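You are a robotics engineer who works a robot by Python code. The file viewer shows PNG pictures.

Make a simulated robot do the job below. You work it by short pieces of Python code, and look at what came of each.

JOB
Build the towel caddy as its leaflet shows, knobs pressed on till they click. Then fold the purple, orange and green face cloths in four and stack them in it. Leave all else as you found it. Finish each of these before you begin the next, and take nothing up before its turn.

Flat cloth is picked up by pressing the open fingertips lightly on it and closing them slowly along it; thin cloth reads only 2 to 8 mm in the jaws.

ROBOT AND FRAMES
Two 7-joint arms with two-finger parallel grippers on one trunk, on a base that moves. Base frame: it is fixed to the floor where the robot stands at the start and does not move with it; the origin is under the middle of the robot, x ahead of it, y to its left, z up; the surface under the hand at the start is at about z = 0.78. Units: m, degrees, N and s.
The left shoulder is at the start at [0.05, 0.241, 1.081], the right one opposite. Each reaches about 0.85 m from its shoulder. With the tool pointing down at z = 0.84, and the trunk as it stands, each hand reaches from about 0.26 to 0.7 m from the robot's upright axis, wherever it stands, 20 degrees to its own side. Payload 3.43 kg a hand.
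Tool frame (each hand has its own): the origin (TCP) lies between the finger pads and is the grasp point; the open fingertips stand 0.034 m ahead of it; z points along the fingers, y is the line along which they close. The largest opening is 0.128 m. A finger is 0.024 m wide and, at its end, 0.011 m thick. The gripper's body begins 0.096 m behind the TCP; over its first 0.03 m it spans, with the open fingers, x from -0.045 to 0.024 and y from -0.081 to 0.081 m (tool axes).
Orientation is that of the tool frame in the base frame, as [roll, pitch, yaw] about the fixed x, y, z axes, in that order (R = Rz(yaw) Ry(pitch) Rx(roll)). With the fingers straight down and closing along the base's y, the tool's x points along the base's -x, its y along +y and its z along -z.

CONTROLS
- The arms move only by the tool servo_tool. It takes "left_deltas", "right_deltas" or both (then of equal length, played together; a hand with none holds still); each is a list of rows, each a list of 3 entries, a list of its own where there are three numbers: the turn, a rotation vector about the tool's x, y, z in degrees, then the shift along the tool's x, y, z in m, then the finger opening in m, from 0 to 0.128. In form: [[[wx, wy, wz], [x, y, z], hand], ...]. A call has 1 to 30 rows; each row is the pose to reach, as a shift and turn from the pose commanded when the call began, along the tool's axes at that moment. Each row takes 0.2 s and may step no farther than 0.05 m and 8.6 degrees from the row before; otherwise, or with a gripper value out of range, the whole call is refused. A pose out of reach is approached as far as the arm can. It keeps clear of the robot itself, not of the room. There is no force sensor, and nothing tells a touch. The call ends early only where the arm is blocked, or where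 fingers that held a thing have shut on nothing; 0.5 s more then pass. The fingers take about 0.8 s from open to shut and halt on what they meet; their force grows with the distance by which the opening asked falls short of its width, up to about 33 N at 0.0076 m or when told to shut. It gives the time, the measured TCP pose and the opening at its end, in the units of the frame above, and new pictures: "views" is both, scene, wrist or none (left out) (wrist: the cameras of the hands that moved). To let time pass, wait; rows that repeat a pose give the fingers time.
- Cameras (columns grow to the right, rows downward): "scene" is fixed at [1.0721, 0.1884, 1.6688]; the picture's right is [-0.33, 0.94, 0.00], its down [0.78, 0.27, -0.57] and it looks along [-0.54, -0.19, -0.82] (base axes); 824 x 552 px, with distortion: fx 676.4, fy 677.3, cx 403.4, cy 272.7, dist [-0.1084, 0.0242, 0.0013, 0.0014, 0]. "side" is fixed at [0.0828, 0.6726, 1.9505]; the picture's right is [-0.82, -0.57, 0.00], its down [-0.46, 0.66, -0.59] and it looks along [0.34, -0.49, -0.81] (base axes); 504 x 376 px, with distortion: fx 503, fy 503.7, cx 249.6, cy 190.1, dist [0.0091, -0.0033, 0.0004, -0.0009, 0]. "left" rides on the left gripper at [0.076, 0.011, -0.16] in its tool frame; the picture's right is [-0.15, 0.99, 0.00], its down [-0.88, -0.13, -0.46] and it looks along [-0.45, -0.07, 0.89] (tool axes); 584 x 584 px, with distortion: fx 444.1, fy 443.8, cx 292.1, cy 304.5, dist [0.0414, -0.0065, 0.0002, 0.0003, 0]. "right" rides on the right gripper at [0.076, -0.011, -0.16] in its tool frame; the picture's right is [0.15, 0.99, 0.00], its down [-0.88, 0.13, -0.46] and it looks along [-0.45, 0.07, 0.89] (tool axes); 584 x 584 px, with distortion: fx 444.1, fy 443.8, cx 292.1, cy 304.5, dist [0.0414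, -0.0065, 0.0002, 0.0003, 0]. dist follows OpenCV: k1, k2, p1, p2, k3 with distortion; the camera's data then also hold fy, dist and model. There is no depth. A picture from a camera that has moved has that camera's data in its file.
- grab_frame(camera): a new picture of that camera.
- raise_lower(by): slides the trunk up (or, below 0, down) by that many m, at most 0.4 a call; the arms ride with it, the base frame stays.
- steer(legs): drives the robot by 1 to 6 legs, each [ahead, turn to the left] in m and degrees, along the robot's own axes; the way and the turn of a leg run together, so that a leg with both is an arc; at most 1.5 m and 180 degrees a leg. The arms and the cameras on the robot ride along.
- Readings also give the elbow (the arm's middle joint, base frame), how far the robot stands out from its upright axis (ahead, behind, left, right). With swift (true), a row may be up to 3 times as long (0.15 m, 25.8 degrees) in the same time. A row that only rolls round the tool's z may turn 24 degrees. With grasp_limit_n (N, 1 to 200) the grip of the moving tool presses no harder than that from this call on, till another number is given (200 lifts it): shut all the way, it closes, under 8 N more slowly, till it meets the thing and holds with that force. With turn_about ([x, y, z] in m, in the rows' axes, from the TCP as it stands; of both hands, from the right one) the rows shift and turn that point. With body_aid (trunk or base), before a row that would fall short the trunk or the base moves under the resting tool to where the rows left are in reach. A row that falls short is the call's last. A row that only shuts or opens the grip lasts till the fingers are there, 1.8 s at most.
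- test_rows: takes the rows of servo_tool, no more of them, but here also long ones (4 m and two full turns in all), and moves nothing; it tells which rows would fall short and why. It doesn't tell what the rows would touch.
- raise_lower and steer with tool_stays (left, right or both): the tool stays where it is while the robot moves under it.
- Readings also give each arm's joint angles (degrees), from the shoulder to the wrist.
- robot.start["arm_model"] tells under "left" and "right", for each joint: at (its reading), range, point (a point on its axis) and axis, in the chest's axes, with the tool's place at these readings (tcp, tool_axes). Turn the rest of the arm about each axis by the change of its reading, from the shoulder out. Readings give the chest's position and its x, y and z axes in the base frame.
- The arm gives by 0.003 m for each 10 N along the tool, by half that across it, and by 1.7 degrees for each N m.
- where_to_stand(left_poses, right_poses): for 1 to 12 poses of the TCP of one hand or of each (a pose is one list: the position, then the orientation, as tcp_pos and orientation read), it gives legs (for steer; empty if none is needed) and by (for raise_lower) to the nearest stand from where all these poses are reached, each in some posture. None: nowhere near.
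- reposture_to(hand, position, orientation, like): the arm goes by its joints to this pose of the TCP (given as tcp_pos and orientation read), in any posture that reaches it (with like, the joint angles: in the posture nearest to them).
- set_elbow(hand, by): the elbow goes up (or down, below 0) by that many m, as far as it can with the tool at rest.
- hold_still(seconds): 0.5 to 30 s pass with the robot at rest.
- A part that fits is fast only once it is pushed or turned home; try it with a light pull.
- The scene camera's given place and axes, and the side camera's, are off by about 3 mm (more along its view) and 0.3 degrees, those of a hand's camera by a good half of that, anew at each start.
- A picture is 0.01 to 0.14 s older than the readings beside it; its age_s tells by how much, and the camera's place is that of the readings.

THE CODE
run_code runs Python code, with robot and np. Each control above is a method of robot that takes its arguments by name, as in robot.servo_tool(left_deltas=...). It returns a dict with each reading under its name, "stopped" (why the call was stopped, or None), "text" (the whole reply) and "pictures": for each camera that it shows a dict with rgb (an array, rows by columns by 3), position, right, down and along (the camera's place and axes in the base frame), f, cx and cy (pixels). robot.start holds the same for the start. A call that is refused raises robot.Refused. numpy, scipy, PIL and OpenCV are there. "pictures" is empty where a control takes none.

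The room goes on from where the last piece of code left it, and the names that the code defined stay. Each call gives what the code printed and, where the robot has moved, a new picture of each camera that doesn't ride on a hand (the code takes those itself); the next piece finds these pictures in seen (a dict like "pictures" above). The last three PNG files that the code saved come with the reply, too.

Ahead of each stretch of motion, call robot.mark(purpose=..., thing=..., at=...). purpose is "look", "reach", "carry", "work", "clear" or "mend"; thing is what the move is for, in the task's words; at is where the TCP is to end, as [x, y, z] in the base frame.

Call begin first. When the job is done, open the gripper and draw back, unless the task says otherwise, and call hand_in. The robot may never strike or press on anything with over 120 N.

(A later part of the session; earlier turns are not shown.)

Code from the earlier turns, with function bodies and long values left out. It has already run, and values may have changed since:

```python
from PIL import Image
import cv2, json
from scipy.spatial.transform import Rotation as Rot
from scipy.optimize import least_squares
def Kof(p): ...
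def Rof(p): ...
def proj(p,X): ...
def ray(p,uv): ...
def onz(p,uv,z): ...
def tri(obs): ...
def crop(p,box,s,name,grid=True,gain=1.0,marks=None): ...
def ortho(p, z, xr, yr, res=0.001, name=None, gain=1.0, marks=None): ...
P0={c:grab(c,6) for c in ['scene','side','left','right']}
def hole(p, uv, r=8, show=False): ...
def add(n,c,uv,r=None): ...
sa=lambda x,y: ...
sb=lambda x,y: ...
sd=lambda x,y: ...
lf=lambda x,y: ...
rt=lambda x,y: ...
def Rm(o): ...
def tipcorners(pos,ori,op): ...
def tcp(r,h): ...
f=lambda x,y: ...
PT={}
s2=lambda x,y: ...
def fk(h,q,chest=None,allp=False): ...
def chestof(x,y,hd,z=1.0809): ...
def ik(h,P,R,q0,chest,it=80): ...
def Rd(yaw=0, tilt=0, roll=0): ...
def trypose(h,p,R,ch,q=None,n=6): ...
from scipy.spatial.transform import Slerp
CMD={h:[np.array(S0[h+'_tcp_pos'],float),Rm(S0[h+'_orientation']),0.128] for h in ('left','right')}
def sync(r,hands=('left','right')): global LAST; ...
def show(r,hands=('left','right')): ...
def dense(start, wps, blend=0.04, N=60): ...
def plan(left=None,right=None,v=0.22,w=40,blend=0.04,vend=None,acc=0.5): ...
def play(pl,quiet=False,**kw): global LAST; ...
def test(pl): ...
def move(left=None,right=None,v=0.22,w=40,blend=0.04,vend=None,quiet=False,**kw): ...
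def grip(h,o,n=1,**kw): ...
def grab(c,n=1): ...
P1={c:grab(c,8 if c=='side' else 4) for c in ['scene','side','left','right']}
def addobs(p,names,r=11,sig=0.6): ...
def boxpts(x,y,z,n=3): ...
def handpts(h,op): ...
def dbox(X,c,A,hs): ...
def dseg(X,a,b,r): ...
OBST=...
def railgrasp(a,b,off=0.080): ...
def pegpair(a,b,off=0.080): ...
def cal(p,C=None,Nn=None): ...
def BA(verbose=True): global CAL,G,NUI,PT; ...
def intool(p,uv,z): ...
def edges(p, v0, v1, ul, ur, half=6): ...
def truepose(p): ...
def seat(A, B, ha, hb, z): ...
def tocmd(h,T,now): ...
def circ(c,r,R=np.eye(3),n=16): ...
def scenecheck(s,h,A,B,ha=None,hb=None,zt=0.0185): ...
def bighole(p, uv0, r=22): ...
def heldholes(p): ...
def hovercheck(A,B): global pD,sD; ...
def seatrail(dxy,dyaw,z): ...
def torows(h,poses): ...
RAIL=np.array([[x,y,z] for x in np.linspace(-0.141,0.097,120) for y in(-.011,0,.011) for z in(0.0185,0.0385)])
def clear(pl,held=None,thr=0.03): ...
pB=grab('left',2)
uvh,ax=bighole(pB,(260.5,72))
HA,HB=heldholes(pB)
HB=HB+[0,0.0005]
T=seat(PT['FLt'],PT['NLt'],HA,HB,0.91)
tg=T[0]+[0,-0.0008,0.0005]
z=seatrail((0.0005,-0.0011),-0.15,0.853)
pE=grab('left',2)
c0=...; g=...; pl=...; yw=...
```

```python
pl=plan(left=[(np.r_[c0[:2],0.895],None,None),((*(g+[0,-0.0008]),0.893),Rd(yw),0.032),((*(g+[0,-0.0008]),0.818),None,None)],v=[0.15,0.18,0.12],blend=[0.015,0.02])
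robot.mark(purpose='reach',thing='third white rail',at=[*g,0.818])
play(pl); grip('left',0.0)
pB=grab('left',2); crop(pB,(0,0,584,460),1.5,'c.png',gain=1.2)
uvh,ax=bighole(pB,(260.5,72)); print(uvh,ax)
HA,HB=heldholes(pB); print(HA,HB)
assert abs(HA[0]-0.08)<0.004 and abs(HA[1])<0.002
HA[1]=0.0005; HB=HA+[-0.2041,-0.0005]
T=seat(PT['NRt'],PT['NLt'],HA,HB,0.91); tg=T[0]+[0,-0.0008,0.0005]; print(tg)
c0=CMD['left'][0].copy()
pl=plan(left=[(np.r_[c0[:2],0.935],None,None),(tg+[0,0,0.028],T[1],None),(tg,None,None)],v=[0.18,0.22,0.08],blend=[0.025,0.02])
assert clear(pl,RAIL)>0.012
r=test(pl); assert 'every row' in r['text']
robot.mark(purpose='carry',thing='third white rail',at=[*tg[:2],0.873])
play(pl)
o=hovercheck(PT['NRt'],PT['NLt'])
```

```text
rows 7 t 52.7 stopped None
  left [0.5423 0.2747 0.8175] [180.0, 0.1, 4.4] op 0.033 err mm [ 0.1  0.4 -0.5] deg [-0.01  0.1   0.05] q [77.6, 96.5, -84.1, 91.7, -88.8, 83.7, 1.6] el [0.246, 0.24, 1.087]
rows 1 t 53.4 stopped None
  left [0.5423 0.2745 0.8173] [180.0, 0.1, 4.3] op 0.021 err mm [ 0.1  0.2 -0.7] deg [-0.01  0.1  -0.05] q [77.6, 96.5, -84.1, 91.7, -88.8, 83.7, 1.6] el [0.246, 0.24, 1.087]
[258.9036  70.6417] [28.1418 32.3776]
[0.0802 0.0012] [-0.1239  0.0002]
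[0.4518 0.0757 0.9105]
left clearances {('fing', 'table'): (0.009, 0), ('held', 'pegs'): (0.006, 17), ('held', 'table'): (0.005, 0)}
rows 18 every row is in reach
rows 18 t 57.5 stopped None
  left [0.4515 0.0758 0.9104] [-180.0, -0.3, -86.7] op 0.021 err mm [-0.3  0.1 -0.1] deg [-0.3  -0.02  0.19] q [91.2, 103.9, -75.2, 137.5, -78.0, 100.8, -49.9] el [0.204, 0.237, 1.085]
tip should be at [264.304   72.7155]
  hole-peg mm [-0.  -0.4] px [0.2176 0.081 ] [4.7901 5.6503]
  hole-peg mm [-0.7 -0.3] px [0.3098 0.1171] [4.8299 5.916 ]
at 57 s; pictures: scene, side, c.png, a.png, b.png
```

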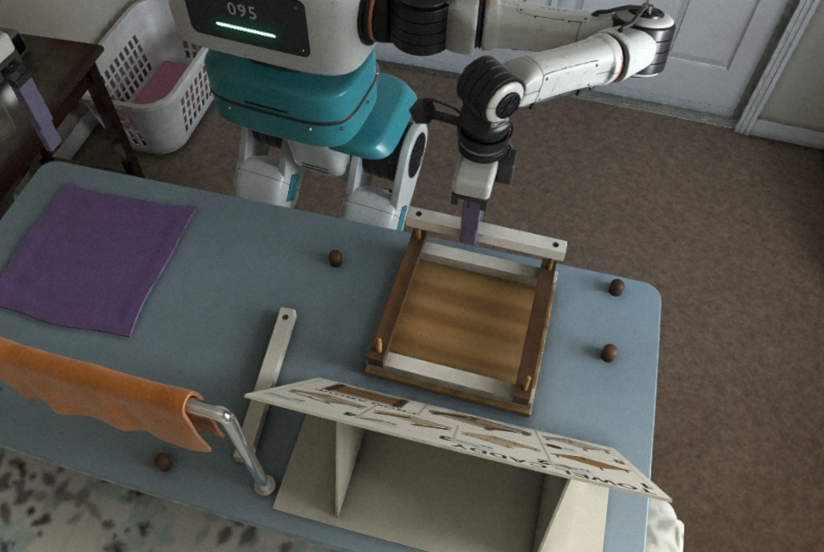

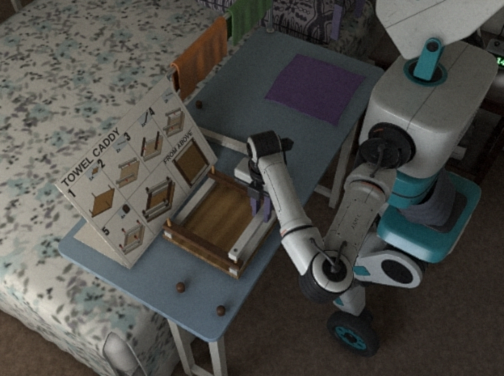

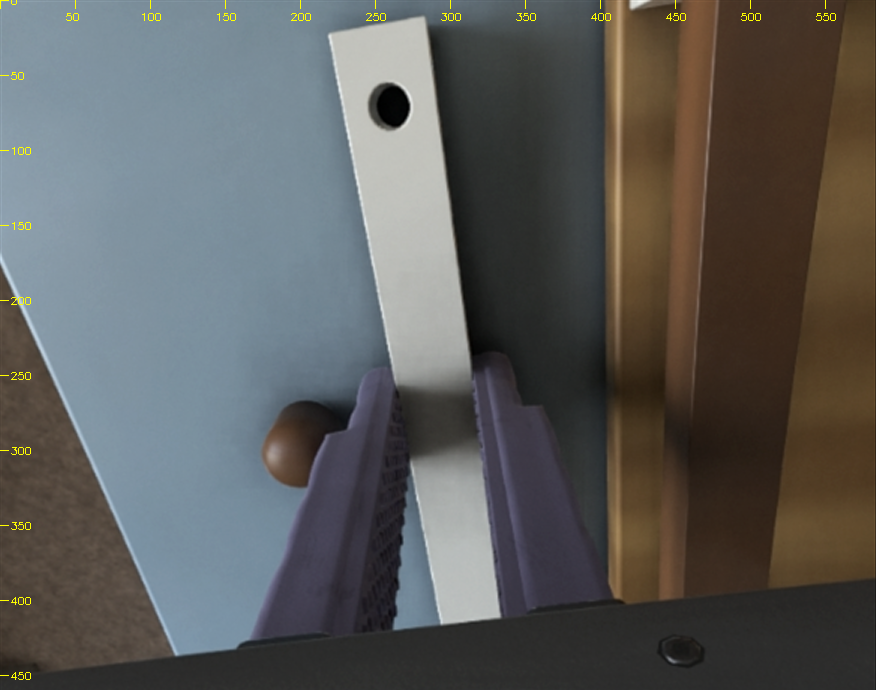

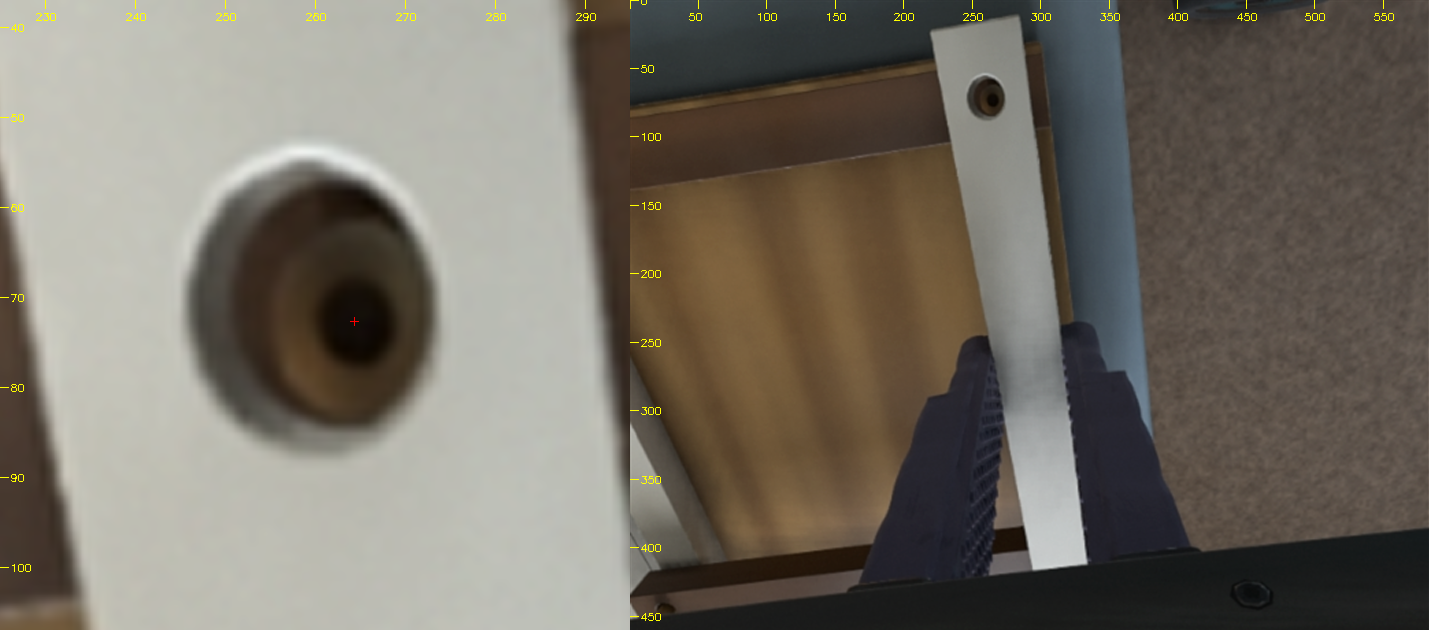

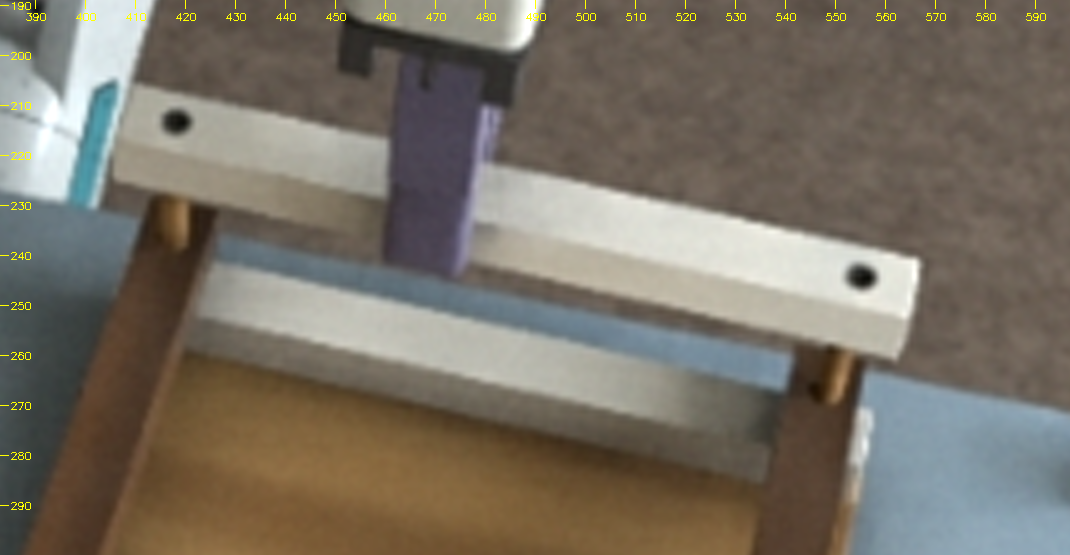

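```python
z=seatrail((-0.0002,0.0004),-0.15,0.8728)
pE=grab('left',2); crop(pE,(0,0,584,460),1.5,'a.png',gain=1.2)
assert z<0.876
c0=CMD['left'][0].copy(); robot.mark(purpose='clear',thing='third white rail',at=[*c0[:2],0.92])
play({'left':[(c0+[0,0,0.0005],CMD['left'][1],0.04)]*2},quiet=True)
g,yw=railgrasp(PT['W1n'],PT['W1f']); print(g,yw)
pl=plan(left=[(np.r_[c0[:2],0.925],None,None),((0.58,-0.07,0.93),Rd(48),None),((*g,0.89),Rd(yw),None),((*g,0.818),None,None)],v=[0.2,0.22,0.22,0.15],blend=[0.02,0.06,0.03])
assert clear(pl)>0.015
r=test(pl); assert 'every row' in r['text']
robot.mark(purpose='reach',thing='last white rail',at=[*g,0.818])
play(pl); grip('left',0.0)
pB=grab('left',2); crop(pB,(0,0,584,460),1.5,'c.png',gain=1.2)
uvh,ax=bighole(pB,(260.5,72)); print(uvh,ax)
HA,HB=heldholes(pB); print(HA,HB)
HA[1]=0.0005; HB=HA+[-0.2041,-0.0005]
T=seat(PT['FRt'],PT['FLt'],HA,HB,0.91); tg=T[0]+[-0.0004,-0.0012,0.0005]; print(tg)
c0=CMD['left'][0].copy()
pl=plan(left=[(c0+[-0.015,-0.003,0.045],None,None),((0.63,-0.125,0.93),Rd(25),None),((0.62,0.0,0.935),Rd(72),None),(tg+[0,0,0.024],T[1],None),(tg,None,None)],v=[0.15,0.22,0.22,0.22,0.08],blend=[0.02,0.06,0.06,0.018])
print(clear(pl,RAIL)); r=test(pl)
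```

```text
rows 5 t 58.9 stopped None
  left [0.4516 0.0765 0.8732] [-179.9, 0.0, -87.1] op 0.021 err mm [-0.   0.4  0.4] deg [ 0.01 -0.1  -0.06] q [86.8, 105.5, -80.4, 139.0, -84.5, 93.6, -51.4] el [0.197, 0.235, 1.088]
[ 0.7154 -0.1395] 8.879645479215593
left clearances {('fing', 'table'): (0.003, 15), ('body', 'leaf'): (0.025, 15)}
rows 16 every row is in reach
rows 16 t 63.6 stopped None
  left [ 0.7154 -0.1397  0.8176] [-179.9, 0.0, -170.9] op 0.0399 err mm [ 0.  -0.2 -0.4] deg [-0.1  -0.02  0.22] q [81.9, 35.8, -82.9, 86.6, -96.7, 91.9, -118.7] el [0.516, 0.086, 1.046]
rows 1 t 64.3 stopped None
  left [ 0.7154 -0.1395  0.8174] [-179.9, 0.1, -170.9] op 0.021 err mm [ 0.   0.  -0.6] deg [-0.08 -0.11  0.22] q [81.9, 35.9, -82.9, 86.6, -96.7, 91.8, -118.6] el [0.516, 0.086, 1.046]
[260.893   70.6294] [27.7411 31.9694]
[0.0798 0.0003] [-0.1243 -0.0007]
[0.6553 0.0854 0.9105]
left clearances {('fing', 'table'): (0.009, 0), ('held', 'leaf'): (0.0, 3), ('held', 'pegs'): (0.006, 14), ('held', 'table'): (0.005, 0)}
0.0
rows 15 every row is in reach
at 64 s; pictures: scene, side, a.png, c.png
```

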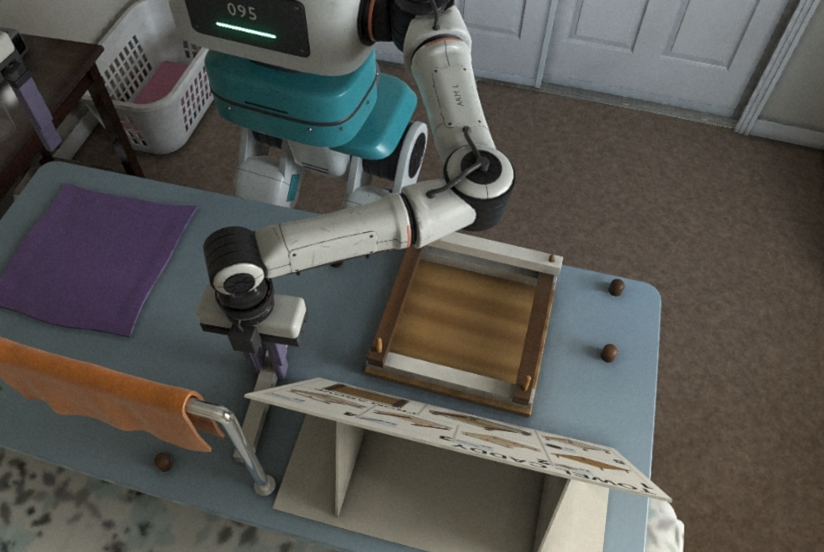

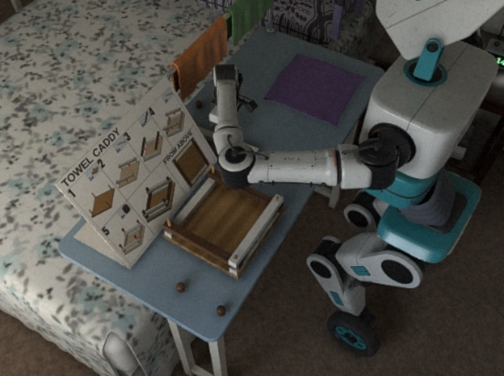

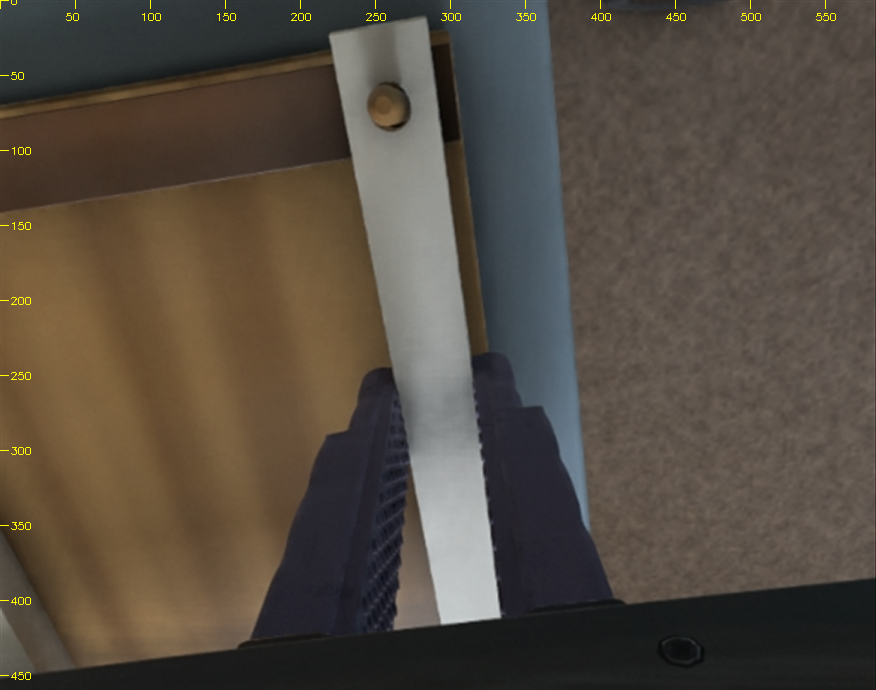

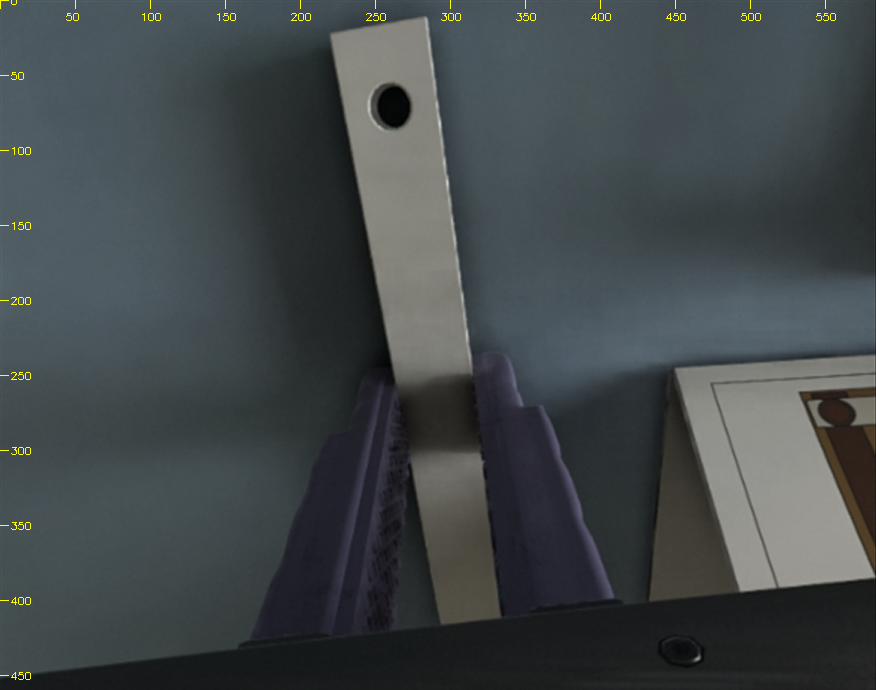

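```python
pl=plan(left=[(c0+[-0.015,-0.003,0.04],None,None),((0.615,-0.145,0.925),Rd(12),None),((0.61,-0.01,0.937),Rd(65),None),(tg+[0,0,0.024],T[1],None),(tg,None,None)],v=[0.15,0.22,0.22,0.22,0.08],blend=[0.02,0.05,0.06,0.018])
assert clear(pl,RAIL)>0.018
r=test(pl); assert 'every row' in r['text']
robot.mark(purpose='carry',thing='last white rail',at=[*tg[:2],0.873])
play(pl)
o=hovercheck(PT['FRt'],PT['FLt'])
```

```text
left clearances {('fing', 'table'): (0.009, 0), ('held', 'leaf'): (0.011, 4), ('held', 'pegs'): (0.006, 16), ('held', 'table'): (0.004, 0)}
Traceback (most recent call last):
  File "code34", line 3, in <module>
    assert clear(pl,RAIL)>0.018
           ^^^^^^^^^^^^^^^^^^^^
AssertionError
at 64 s; pictures: none, as the robot has not moved
```

```python
pl=plan(left=[(c0+[-0.018,-0.004,0.04],None,None),((0.60,-0.155,0.925),Rd(10),None),((0.60,-0.01,0.937),Rd(65),None),(tg+[0,0,0.024],T[1],None),(tg,None,None)],v=[0.15,0.22,0.22,0.22,0.08],blend=[0.02,0.04,0.06,0.018])
assert clear(pl,RAIL)>0.018
r=test(pl); assert 'every row' in r['text']
robot.mark(purpose='carry',thing='last white rail',at=[*tg[:2],0.873])
play(pl)
o=hovercheck(PT['FRt'],PT['FLt'])
```

```text
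left clearances {('fing', 'table'): (0.009, 0), ('held', 'leaf'): (0.026, 6), ('held', 'pegs'): (0.006, 16), ('held', 'table'): (0.004, 0)}
rows 17 every row is in reach
rows 17 t 68.1 stopped None
  left [0.6554 0.086  0.9101] [-179.9, 0.0, -87.1] op 0.021 err mm [ 0.1  0.6 -0.4] deg [ 0.01 -0.1  -0.24] q [89.3, 69.3, -77.6, 95.7, -89.2, 101.6, -58.6] el [0.387, 0.208, 1.085]
tip should be at [264.5414  73.7621]
  hole-peg mm [-1.1 -0.9] px [-0.0645 -0.3751] [5.915  6.7513]
  hole-peg mm [-0.8 -0.4] px [ 0.3426 -0.6568] [6.4371 6.9219]
at 68 s; pictures: scene, side, a.png, b.png
```

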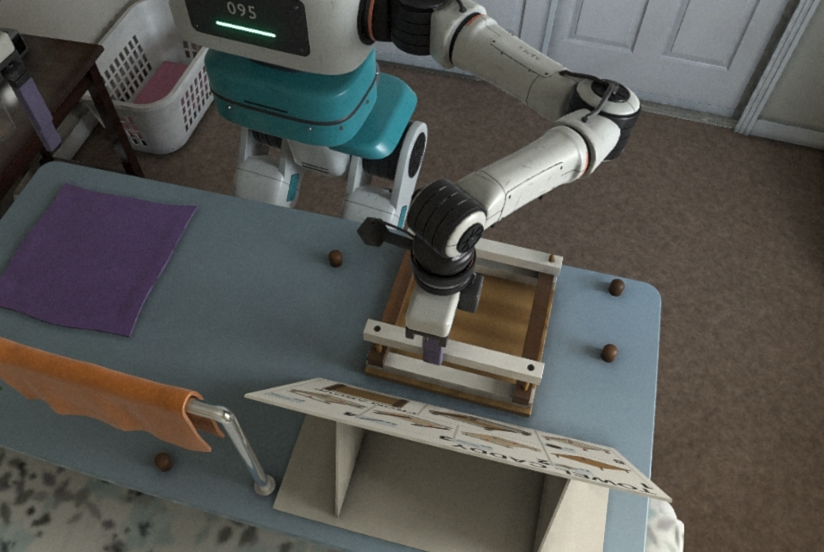

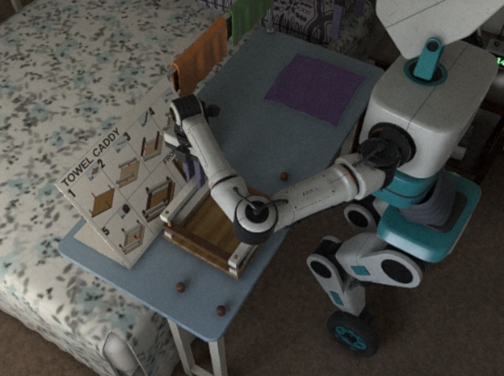

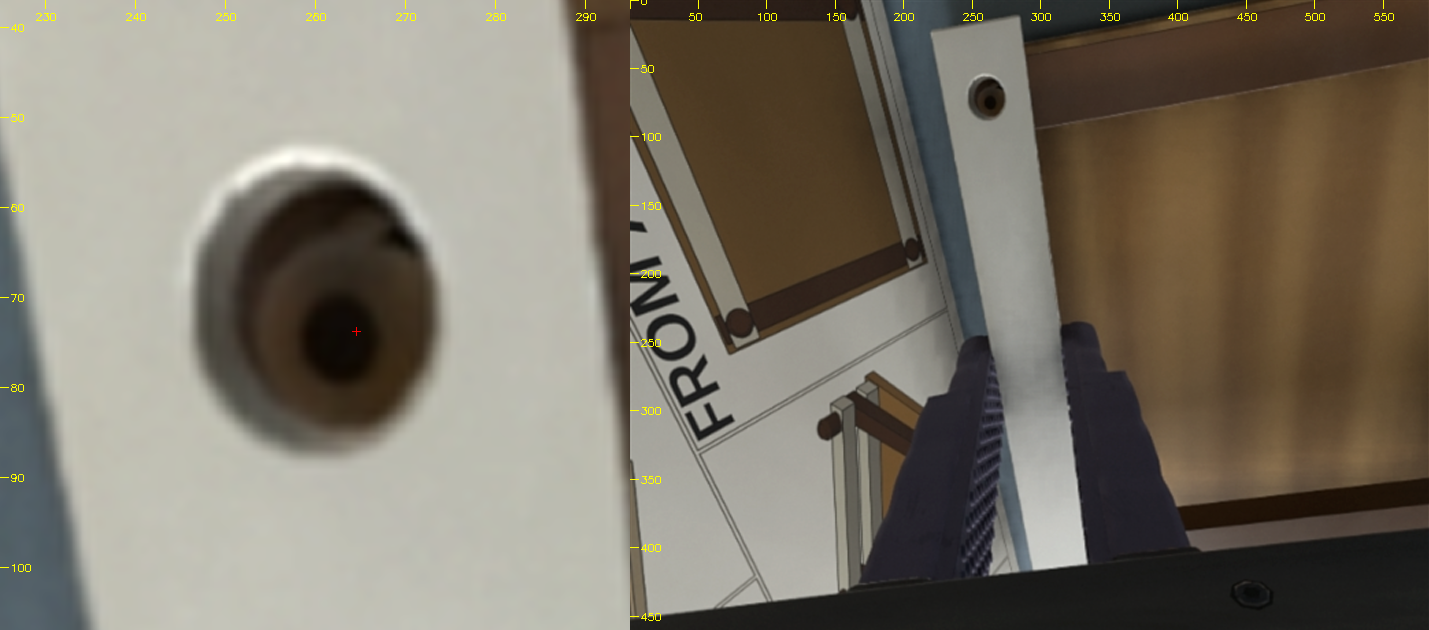

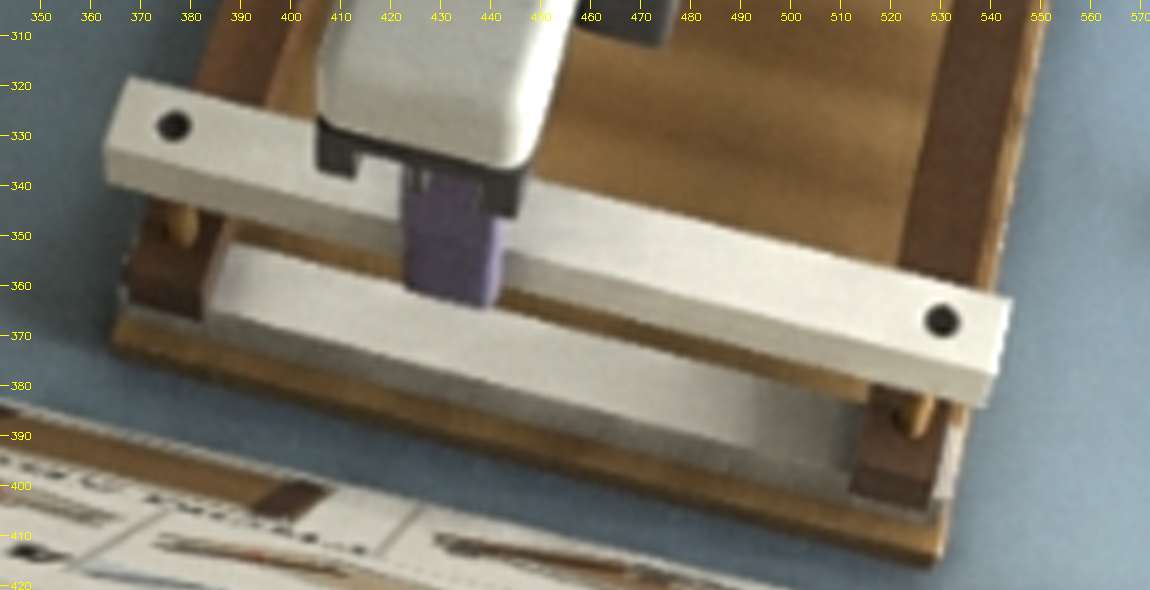

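```python
z=seatrail((0.0006,0.0008),0.05,0.8728)
pE=grab('left',2); crop(pE,(0,0,584,460),1.5,'a.png',gain=1.2)
assert z<0.876
c0=CMD['left'][0].copy(); robot.mark(purpose='clear',thing='last white rail',at=[*c0[:2],0.92])
play({'left':[(c0+[0,0,0.0005],CMD['left'][1],0.04)]*2},quiet=True)
pF=grab('left',3); crop(pF,(0,0,260,460),3,'b.png',gain=1.3)
ims=[crop(P0['right'],(280,245,330,295),8,None,gain=1.8),crop(P0['left'],(385,170,435,220),8,None,gain=1.5),crop(P0['scene'],(323,246,348,271),16,None,gain=1.8)]
ims2=[crop(P1['scene'],(604,275,629,300),16,None,gain=1.8),crop(P1['scene'],(597,341,622,366),16,None,gain=1.8),crop(P1['scene'],(150,449,175,474),16,None,gain=2.2)]
Image.fromarray(np.vstack([np.hstack(ims),np.hstack(ims2)])).save('c.png')
```

```text
rows 5 t 69.5 stopped None
  left [0.6559 0.0863 0.8734] [-179.8, 0.0, -87.1] op 0.021 err mm [0.  0.1 0.6] deg [ 0.01 -0.2  -0.29] q [85.1, 70.1, -79.0, 96.6, -91.0, 96.4, -58.8] el [0.383, 0.21, 1.075]
at 70 s; pictures: scene, side, a.png, b.png, c.png
```

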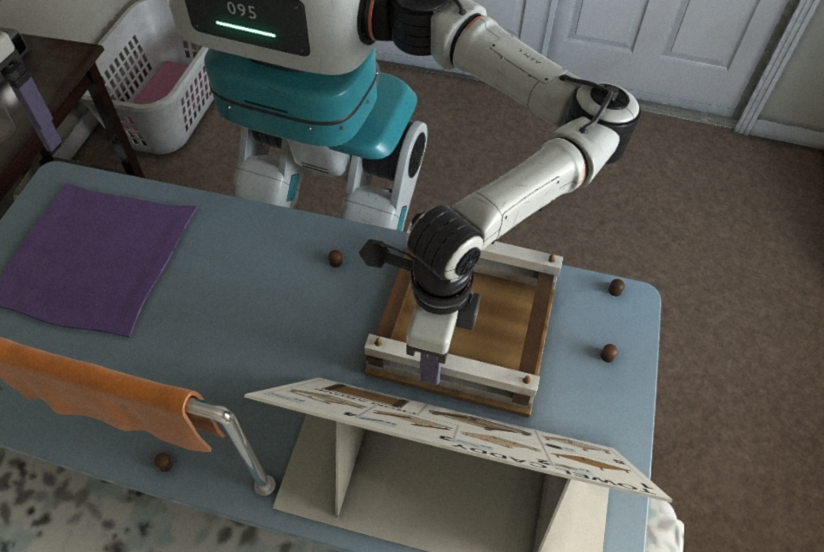

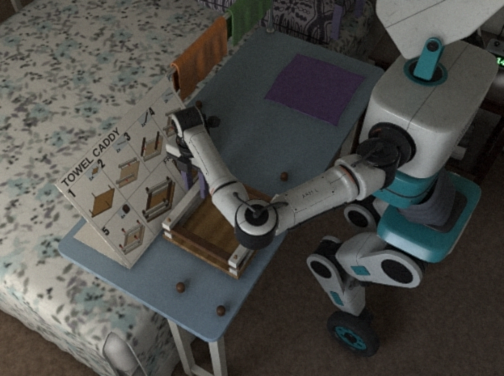

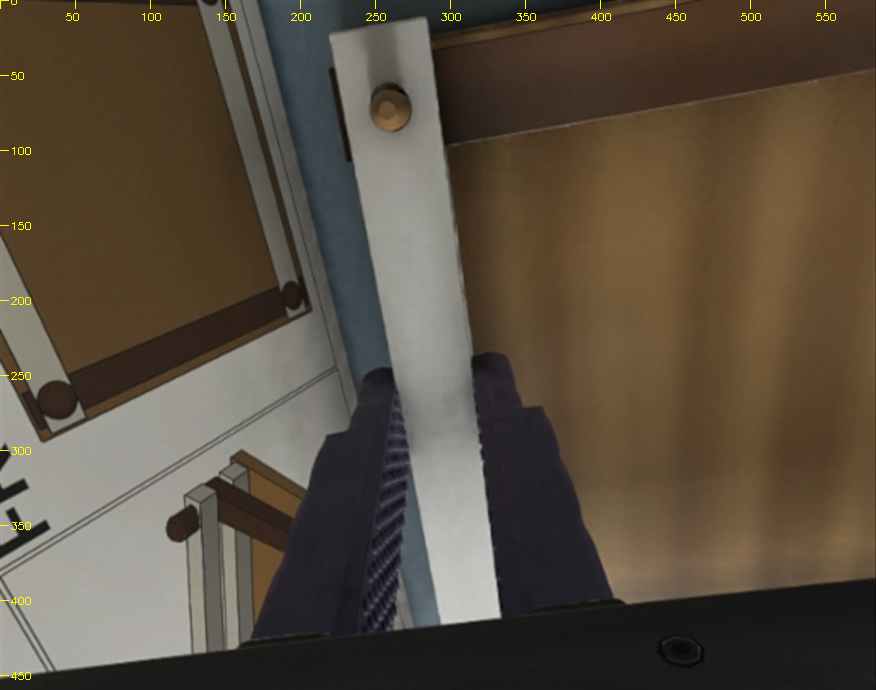

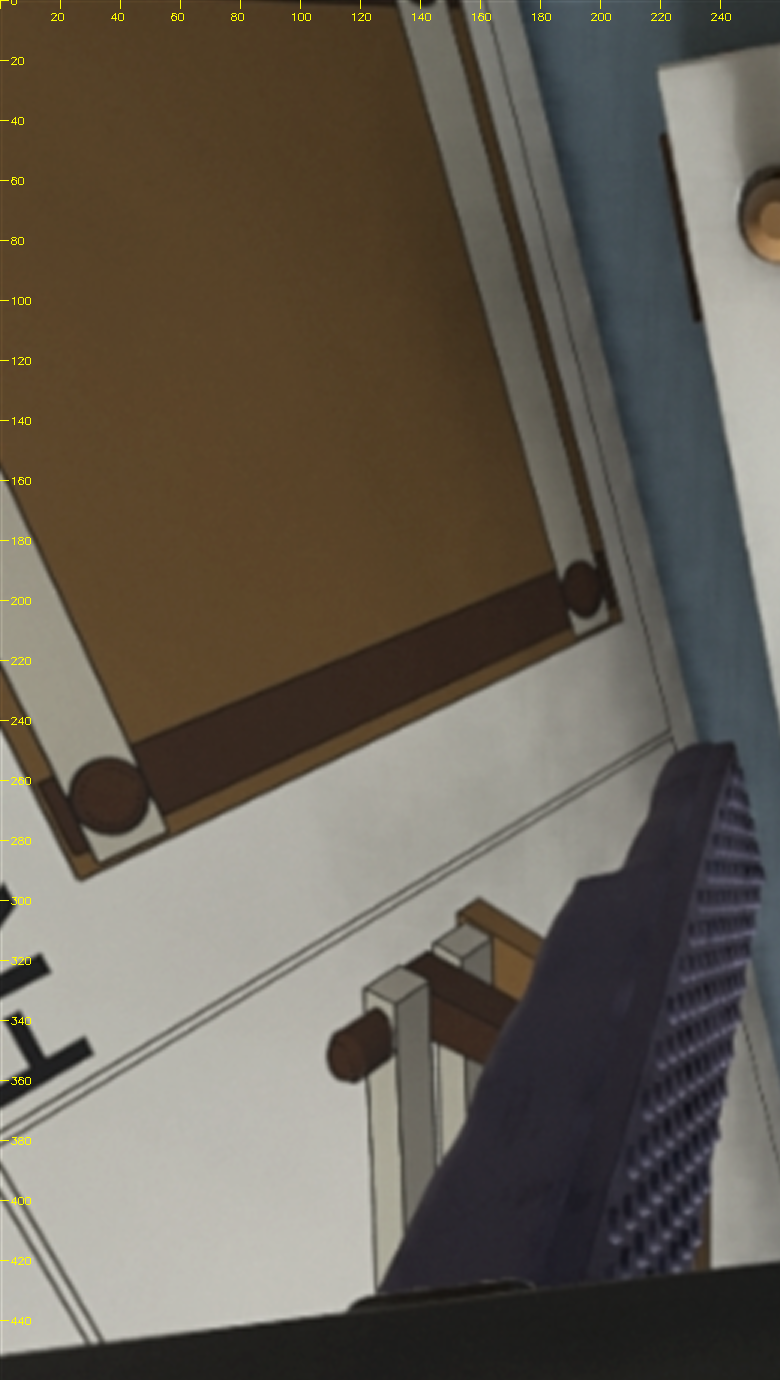

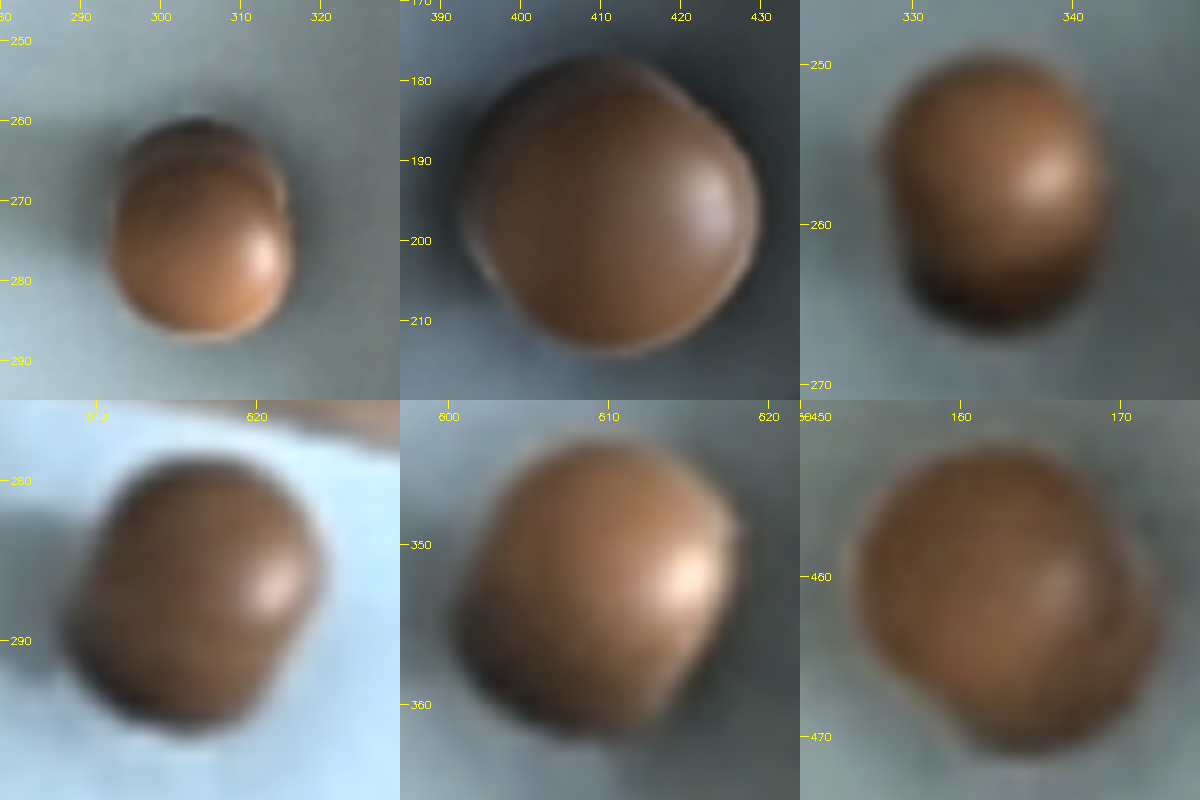

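```python
ZT=0.7795
def knobmodel(x,y,r,h1,h2,z0=ZT):
    th=np.linspace(0,2*np.pi,48,endpoint=False); prof=[(r*0.93,0),(r,0.002),(r,h1)]+[(r*np.cos(a),h1+h2*np.sin(a)) for a in np.linspace(0.2,np.pi/2,7)]
    return np.array([[x+rr*np.cos(t),y+rr*np.sin(t),z0+z] for rr,z in prof for t in th])
def outline(p,c,rad):
    s=4; x0,y0=c[0]-rad,c[1]-rad
    o=cv2.warpAffine(p['fl'].astype(np.float32),np.array([[s,0,-x0*s],[0,s,-y0*s]],float),(int(2*rad*s),int(2*rad*s)),flags=cv2.INTER_CUBIC,borderMode=cv2.BORDER_REPLICATE)
    d=(o[...,0]-o[...,2])/(o.sum(2)/3+8); n=len(d)
    bg=np.median(np.r_[d[0],d[-1],d[:,0],d[:,-1]]); fg=np.median(d[n//2-8:n//2+8,n//2-8:n//2+8])
    m=(cv2.GaussianBlur(d,(0,0),1.5)>bg+0.33*(fg-bg)).astype(np.uint8); k,lab=cv2.connectedComponents(m)
    cs,_=cv2.findContours((lab==lab[n//2,n//2]).astype(np.uint8),cv2.RETR_EXTERNAL,cv2.CHAIN_APPROX_NONE)
    return max(cs,key=len)[:,0,:]/s+[x0,y0]
DIRS=np.c_[np.cos(np.linspace(0,2*np.pi,24,endpoint=False)),np.sin(np.linspace(0,2*np.pi,24,endpoint=False))]
def support(pts): return (pts@DIRS.T).max(0)
K={'K1':np.array([0.5039,-0.1254]),'K2':np.array([0.5321,0.3193]),'K3':np.array([0.4157,0.3107]),'K4':np.array([0.8926,-0.2188])}
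KO=[]
def addk(n,p):
    q=cal(p); uv=proj(q,knobmodel(*K[n],0.011,0.016,0.008)); c=(uv.min(0)+uv.max(0))/2; rad=(uv.max(0)-uv.min(0)).max()*0.5*1.35+2
    KO.append((n,q,support(outline(p,c,rad))))
for n in K: addk(n,P1['scene'])
addk('K1',P0['right']); addk('K2',P0['left'])
KS=np.array([0.011,0.016,0.008])
def fitk():
    global KS
    ns=list(K)
    def res(x): return np.concatenate([support(proj(q,knobmodel(*x[3+2*ns.index(n):5+2*ns.index(n)],*x[:3])))-s for n,q,s in KO])
    sol=least_squares(res,np.r_[KS,np.concatenate([K[n] for n in ns])],x_scale=0.001,loss='soft_l1',f_scale=0.7)
    KS=sol.x[:3]
    for i,n in enumerate(ns): K[n]=sol.x[3+2*i:5+2*i]
    print('shape',KS,K,'rms',[round(float(np.sqrt((r_**2).mean())),2) for r_ in res(sol.x).reshape(len(KO),-1)])
fitk()
RK=Rd(60,-10)
def knobpose(xy,R,zc,depth=0.024):
    # the point `depth` ahead of the TCP lies on the knob's axis at height zc
    return np.r_[xy,zc]-R[:,2]*depth
gk=knobpose(K['K1'],RK,ZT+0.0145); print(gk)
c0=CMD['left'][0].copy()
pl=plan(left=[(np.r_[c0[:2],0.925],None,None),(gk+[0.02,0.03,0.105],Rd(65,-8),None),(gk+[0,0,0.035],RK,0.046)],v=[0.2,0.22,0.18],blend=[0.02,0.05])
print(clear(pl)); r=test(pl)
pl2=plan(left=[(knobpose(PT['NRt'][:2],RK,0.856+0.0145),RK,None)]); test(pl2)
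```

```text
shape [ 0.011   0.018  -0.0012] {'K1': array([ 0.505, -0.125]), 'K2': array([0.5317, 0.3191]), 'K3': array([0.4125, 0.3103]), 'K4': array([ 0.8928, -0.2178])} rms [0.36, 0.45, 0.52, 0.26, 0.3, 0.42]
[ 0.5071 -0.1214  0.8176]
left clearances {('fing', 'pegs'): (0.029, 3)}
0.033
rows 10 every row is in reach
rows 7 every row is in reach
at 70 s; pictures: scene, side
```

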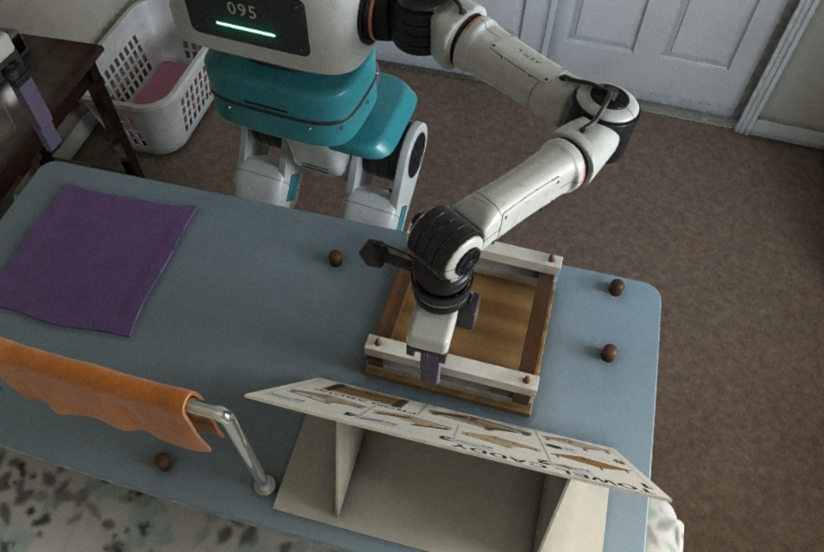

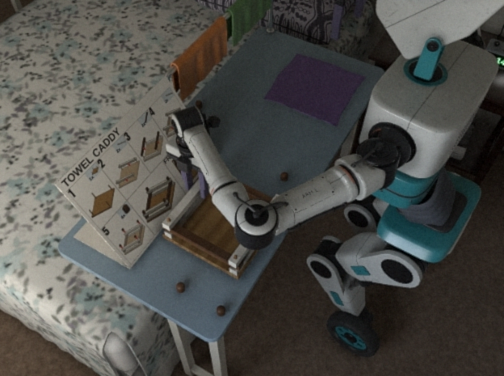

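```python
robot.mark(purpose='reach',thing='knob',at=list(gk))
play(pl)
p=grab('left',3); addk('K1',p); 
def fitone(n,p,z0=ZT):
    q=cal(p); uv=proj(q,knobmodel(*K[n],0.011,0.018,0.004,z0)); c=(uv.min(0)+uv.max(0))/2; rad=(uv.max(0)-uv.min(0)).max()*0.5*1.3+2
    ol=outline(p,c,rad); s=support(ol)
    sol=least_squares(lambda x:support(proj(q,knobmodel(*x,0.011,0.018,0.004,z0)))-s,K[n],x_scale=0.001,loss='soft_l1',f_scale=0.7)
    print(n,'fit',sol.x,'shift mm',(sol.x-K[n])*1000,'rms',np.sqrt((sol.fun**2).mean()))
    crop(q,(int(c[0])-90,int(c[1])-70,int(c[0])+90,int(c[1])+70),6,'a.png',gain=1.6,marks=proj(q,knobmodel(*sol.x,0.011,0.018,0.004,z0)[[i for i in range(0,144,4)]+[470]]))
    return sol.x
k=fitone('K1',p)
```

```text
rows 10 t 72.8 stopped None
  left [ 0.5069 -0.1214  0.8524] [179.8, -9.9, -120.0] op 0.045 err mm [-0.2 -0.  -0.2] deg [ 0.19  0.12 -0.03] q [82.8, 63.1, -80.8, 133.3, -83.0, 87.8, -48.1] el [0.416, 0.191, 1.063]
K1 fit [ 0.5046 -0.1257] shift mm [-0.3488 -0.7437] rms 0.8612317448364437
at 73 s; pictures: scene, side, a.png
```

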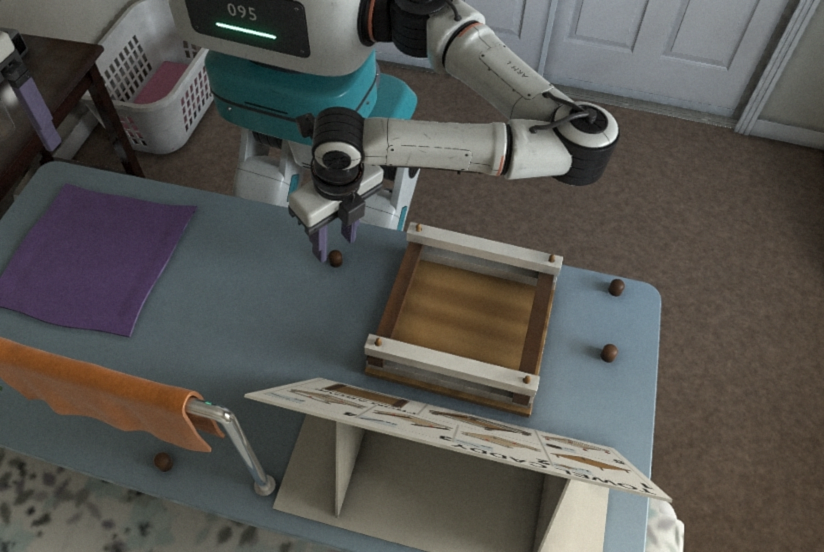

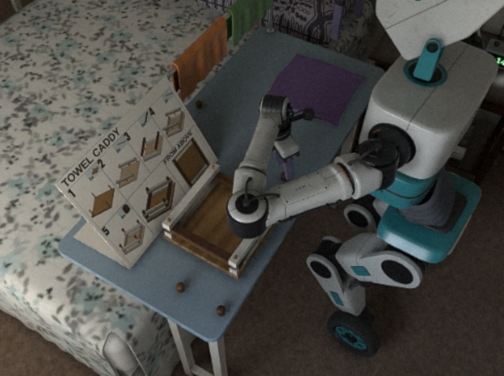

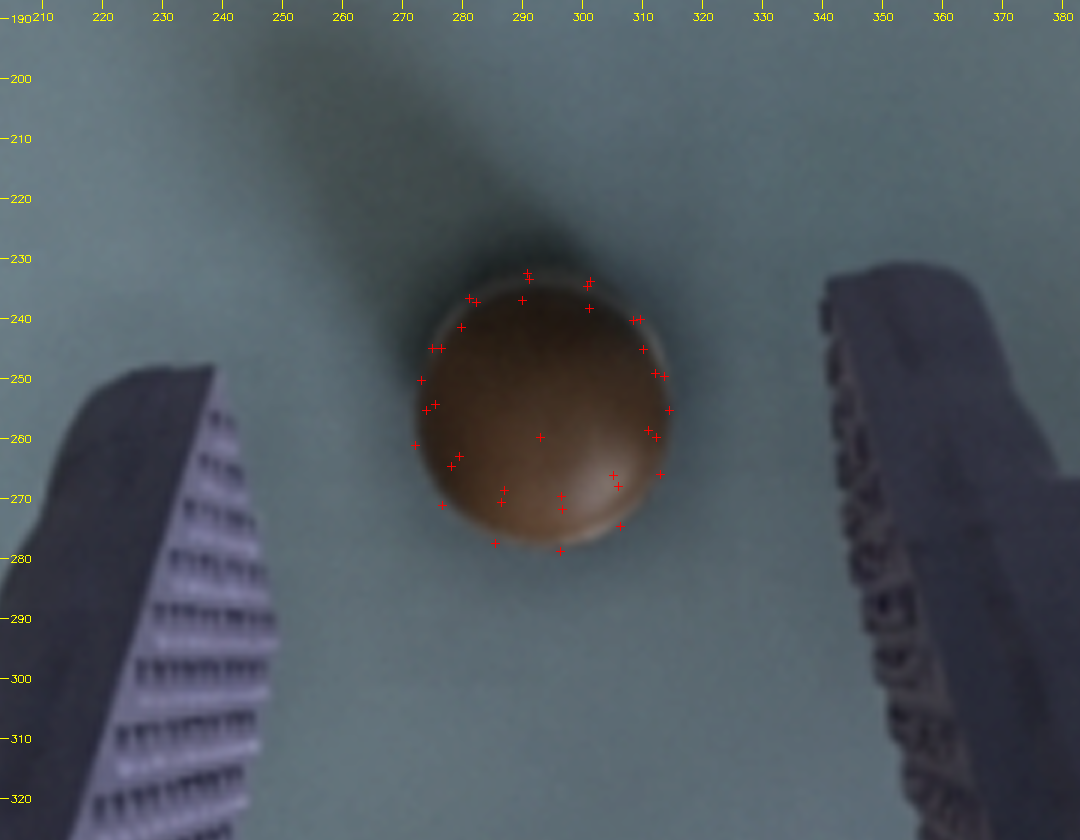

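```python
K['K1']=k
gk=knobpose(K['K1'],RK,ZT+0.0155)
move(left=[(gk,RK,0.04)],v=0.1)
pG=grab('left',3); k=fitone('K1',pG)
grip('left',0.0)
pH=grab('left',3); t,R=pH['tcp']['left']
kb=R.T@(np.r_[k,ZT]-t); print('knob foot in tool',kb); kb[1]=0
def over(peg,R,kb,zfoot): return np.r_[peg[:2],zfoot]-R@kb
tg=over(PT['NRt'],RK,kb,0.870); print(tg)
c0=CMD['left'][0].copy()
side=np.array([0.004,-0.022,0.008])
pl=plan(left=[(c0+[-0.005,0.005,0.07],None,None),(tg+side,None,None)],v=0.2,blend=0.04)
clear(pl,np.array([kb])); r=test(pl); assert 'every row' in r['text']
robot.mark(purpose='carry',thing='knob',at=list(over(PT['NRt'],RK,kb,0.856)))
play(pl)
pI=grab('left',3); q=cal(pI); t,R=pI['tcp']['left']
a=crop(cal(pH),(210,190,380,340),4,None,gain=1.8); b=crop(q,(210,190,380,340),4,None,gain=1.8,marks=proj(q,[PT['NRt'],t+R@kb]))
Image.fromarray(np.hstack([a,b])).save('b.png'); crop(q,(0,0,584,460),2,'c.png',gain=1.4,marks=proj(q,[PT['NRt'],PT['NLt'],PT['FRt'],PT['FLt']]))
```

```text
rows 3 t 73.9 stopped None
  left [ 0.507  -0.1224  0.8187] [179.8, -10.0, -120.0] op 0.042 err mm [ 0.3 -0.3  0.1] deg [ 0.1   0.17 -0.03] q [78.3, 63.0, -83.5, 132.9, -88.9, 84.3, -48.8] el [0.415, 0.191, 1.05]
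K1 fit [ 0.5049 -0.1256] shift mm [0.2582 0.1848] rms 1.1152757848228936
rows 1 t 74.4 stopped None
  left [ 0.5069 -0.1223  0.8186] [179.8, -10.0, -120.0] op 0.0207 err mm [ 0.2 -0.2 -0. ] deg [ 0.1   0.17 -0.03] q [78.3, 63.0, -83.5, 132.9, -88.9, 84.3, -48.8] el [0.414, 0.191, 1.05]
knob foot in tool [-0.003  -0.      0.0392]
[ 0.4576 -0.0003  0.9091]
left clearances {('fing', 'pegs'): (0.017, 5), ('fing', 'table'): (0.008, 0), ('held', 'pegs'): (0.023, 5), ('held', 'table'): (0.004, 0)}
rows 6 every row is in reach
rows 6 t 76.0 stopped None
  left [ 0.4615 -0.0219  0.9171] [179.9, -10.1, -120.1] op 0.0207 err mm [-0.1  0.4 -0. ] deg [-0.04  0.14 -0.12] q [87.3, 87.6, -70.1, 137.7, -67.8, 97.6, -65.1] el [0.292, 0.237, 1.085]
at 76 s; pictures: scene, side, a.png, b.png, c.png
```

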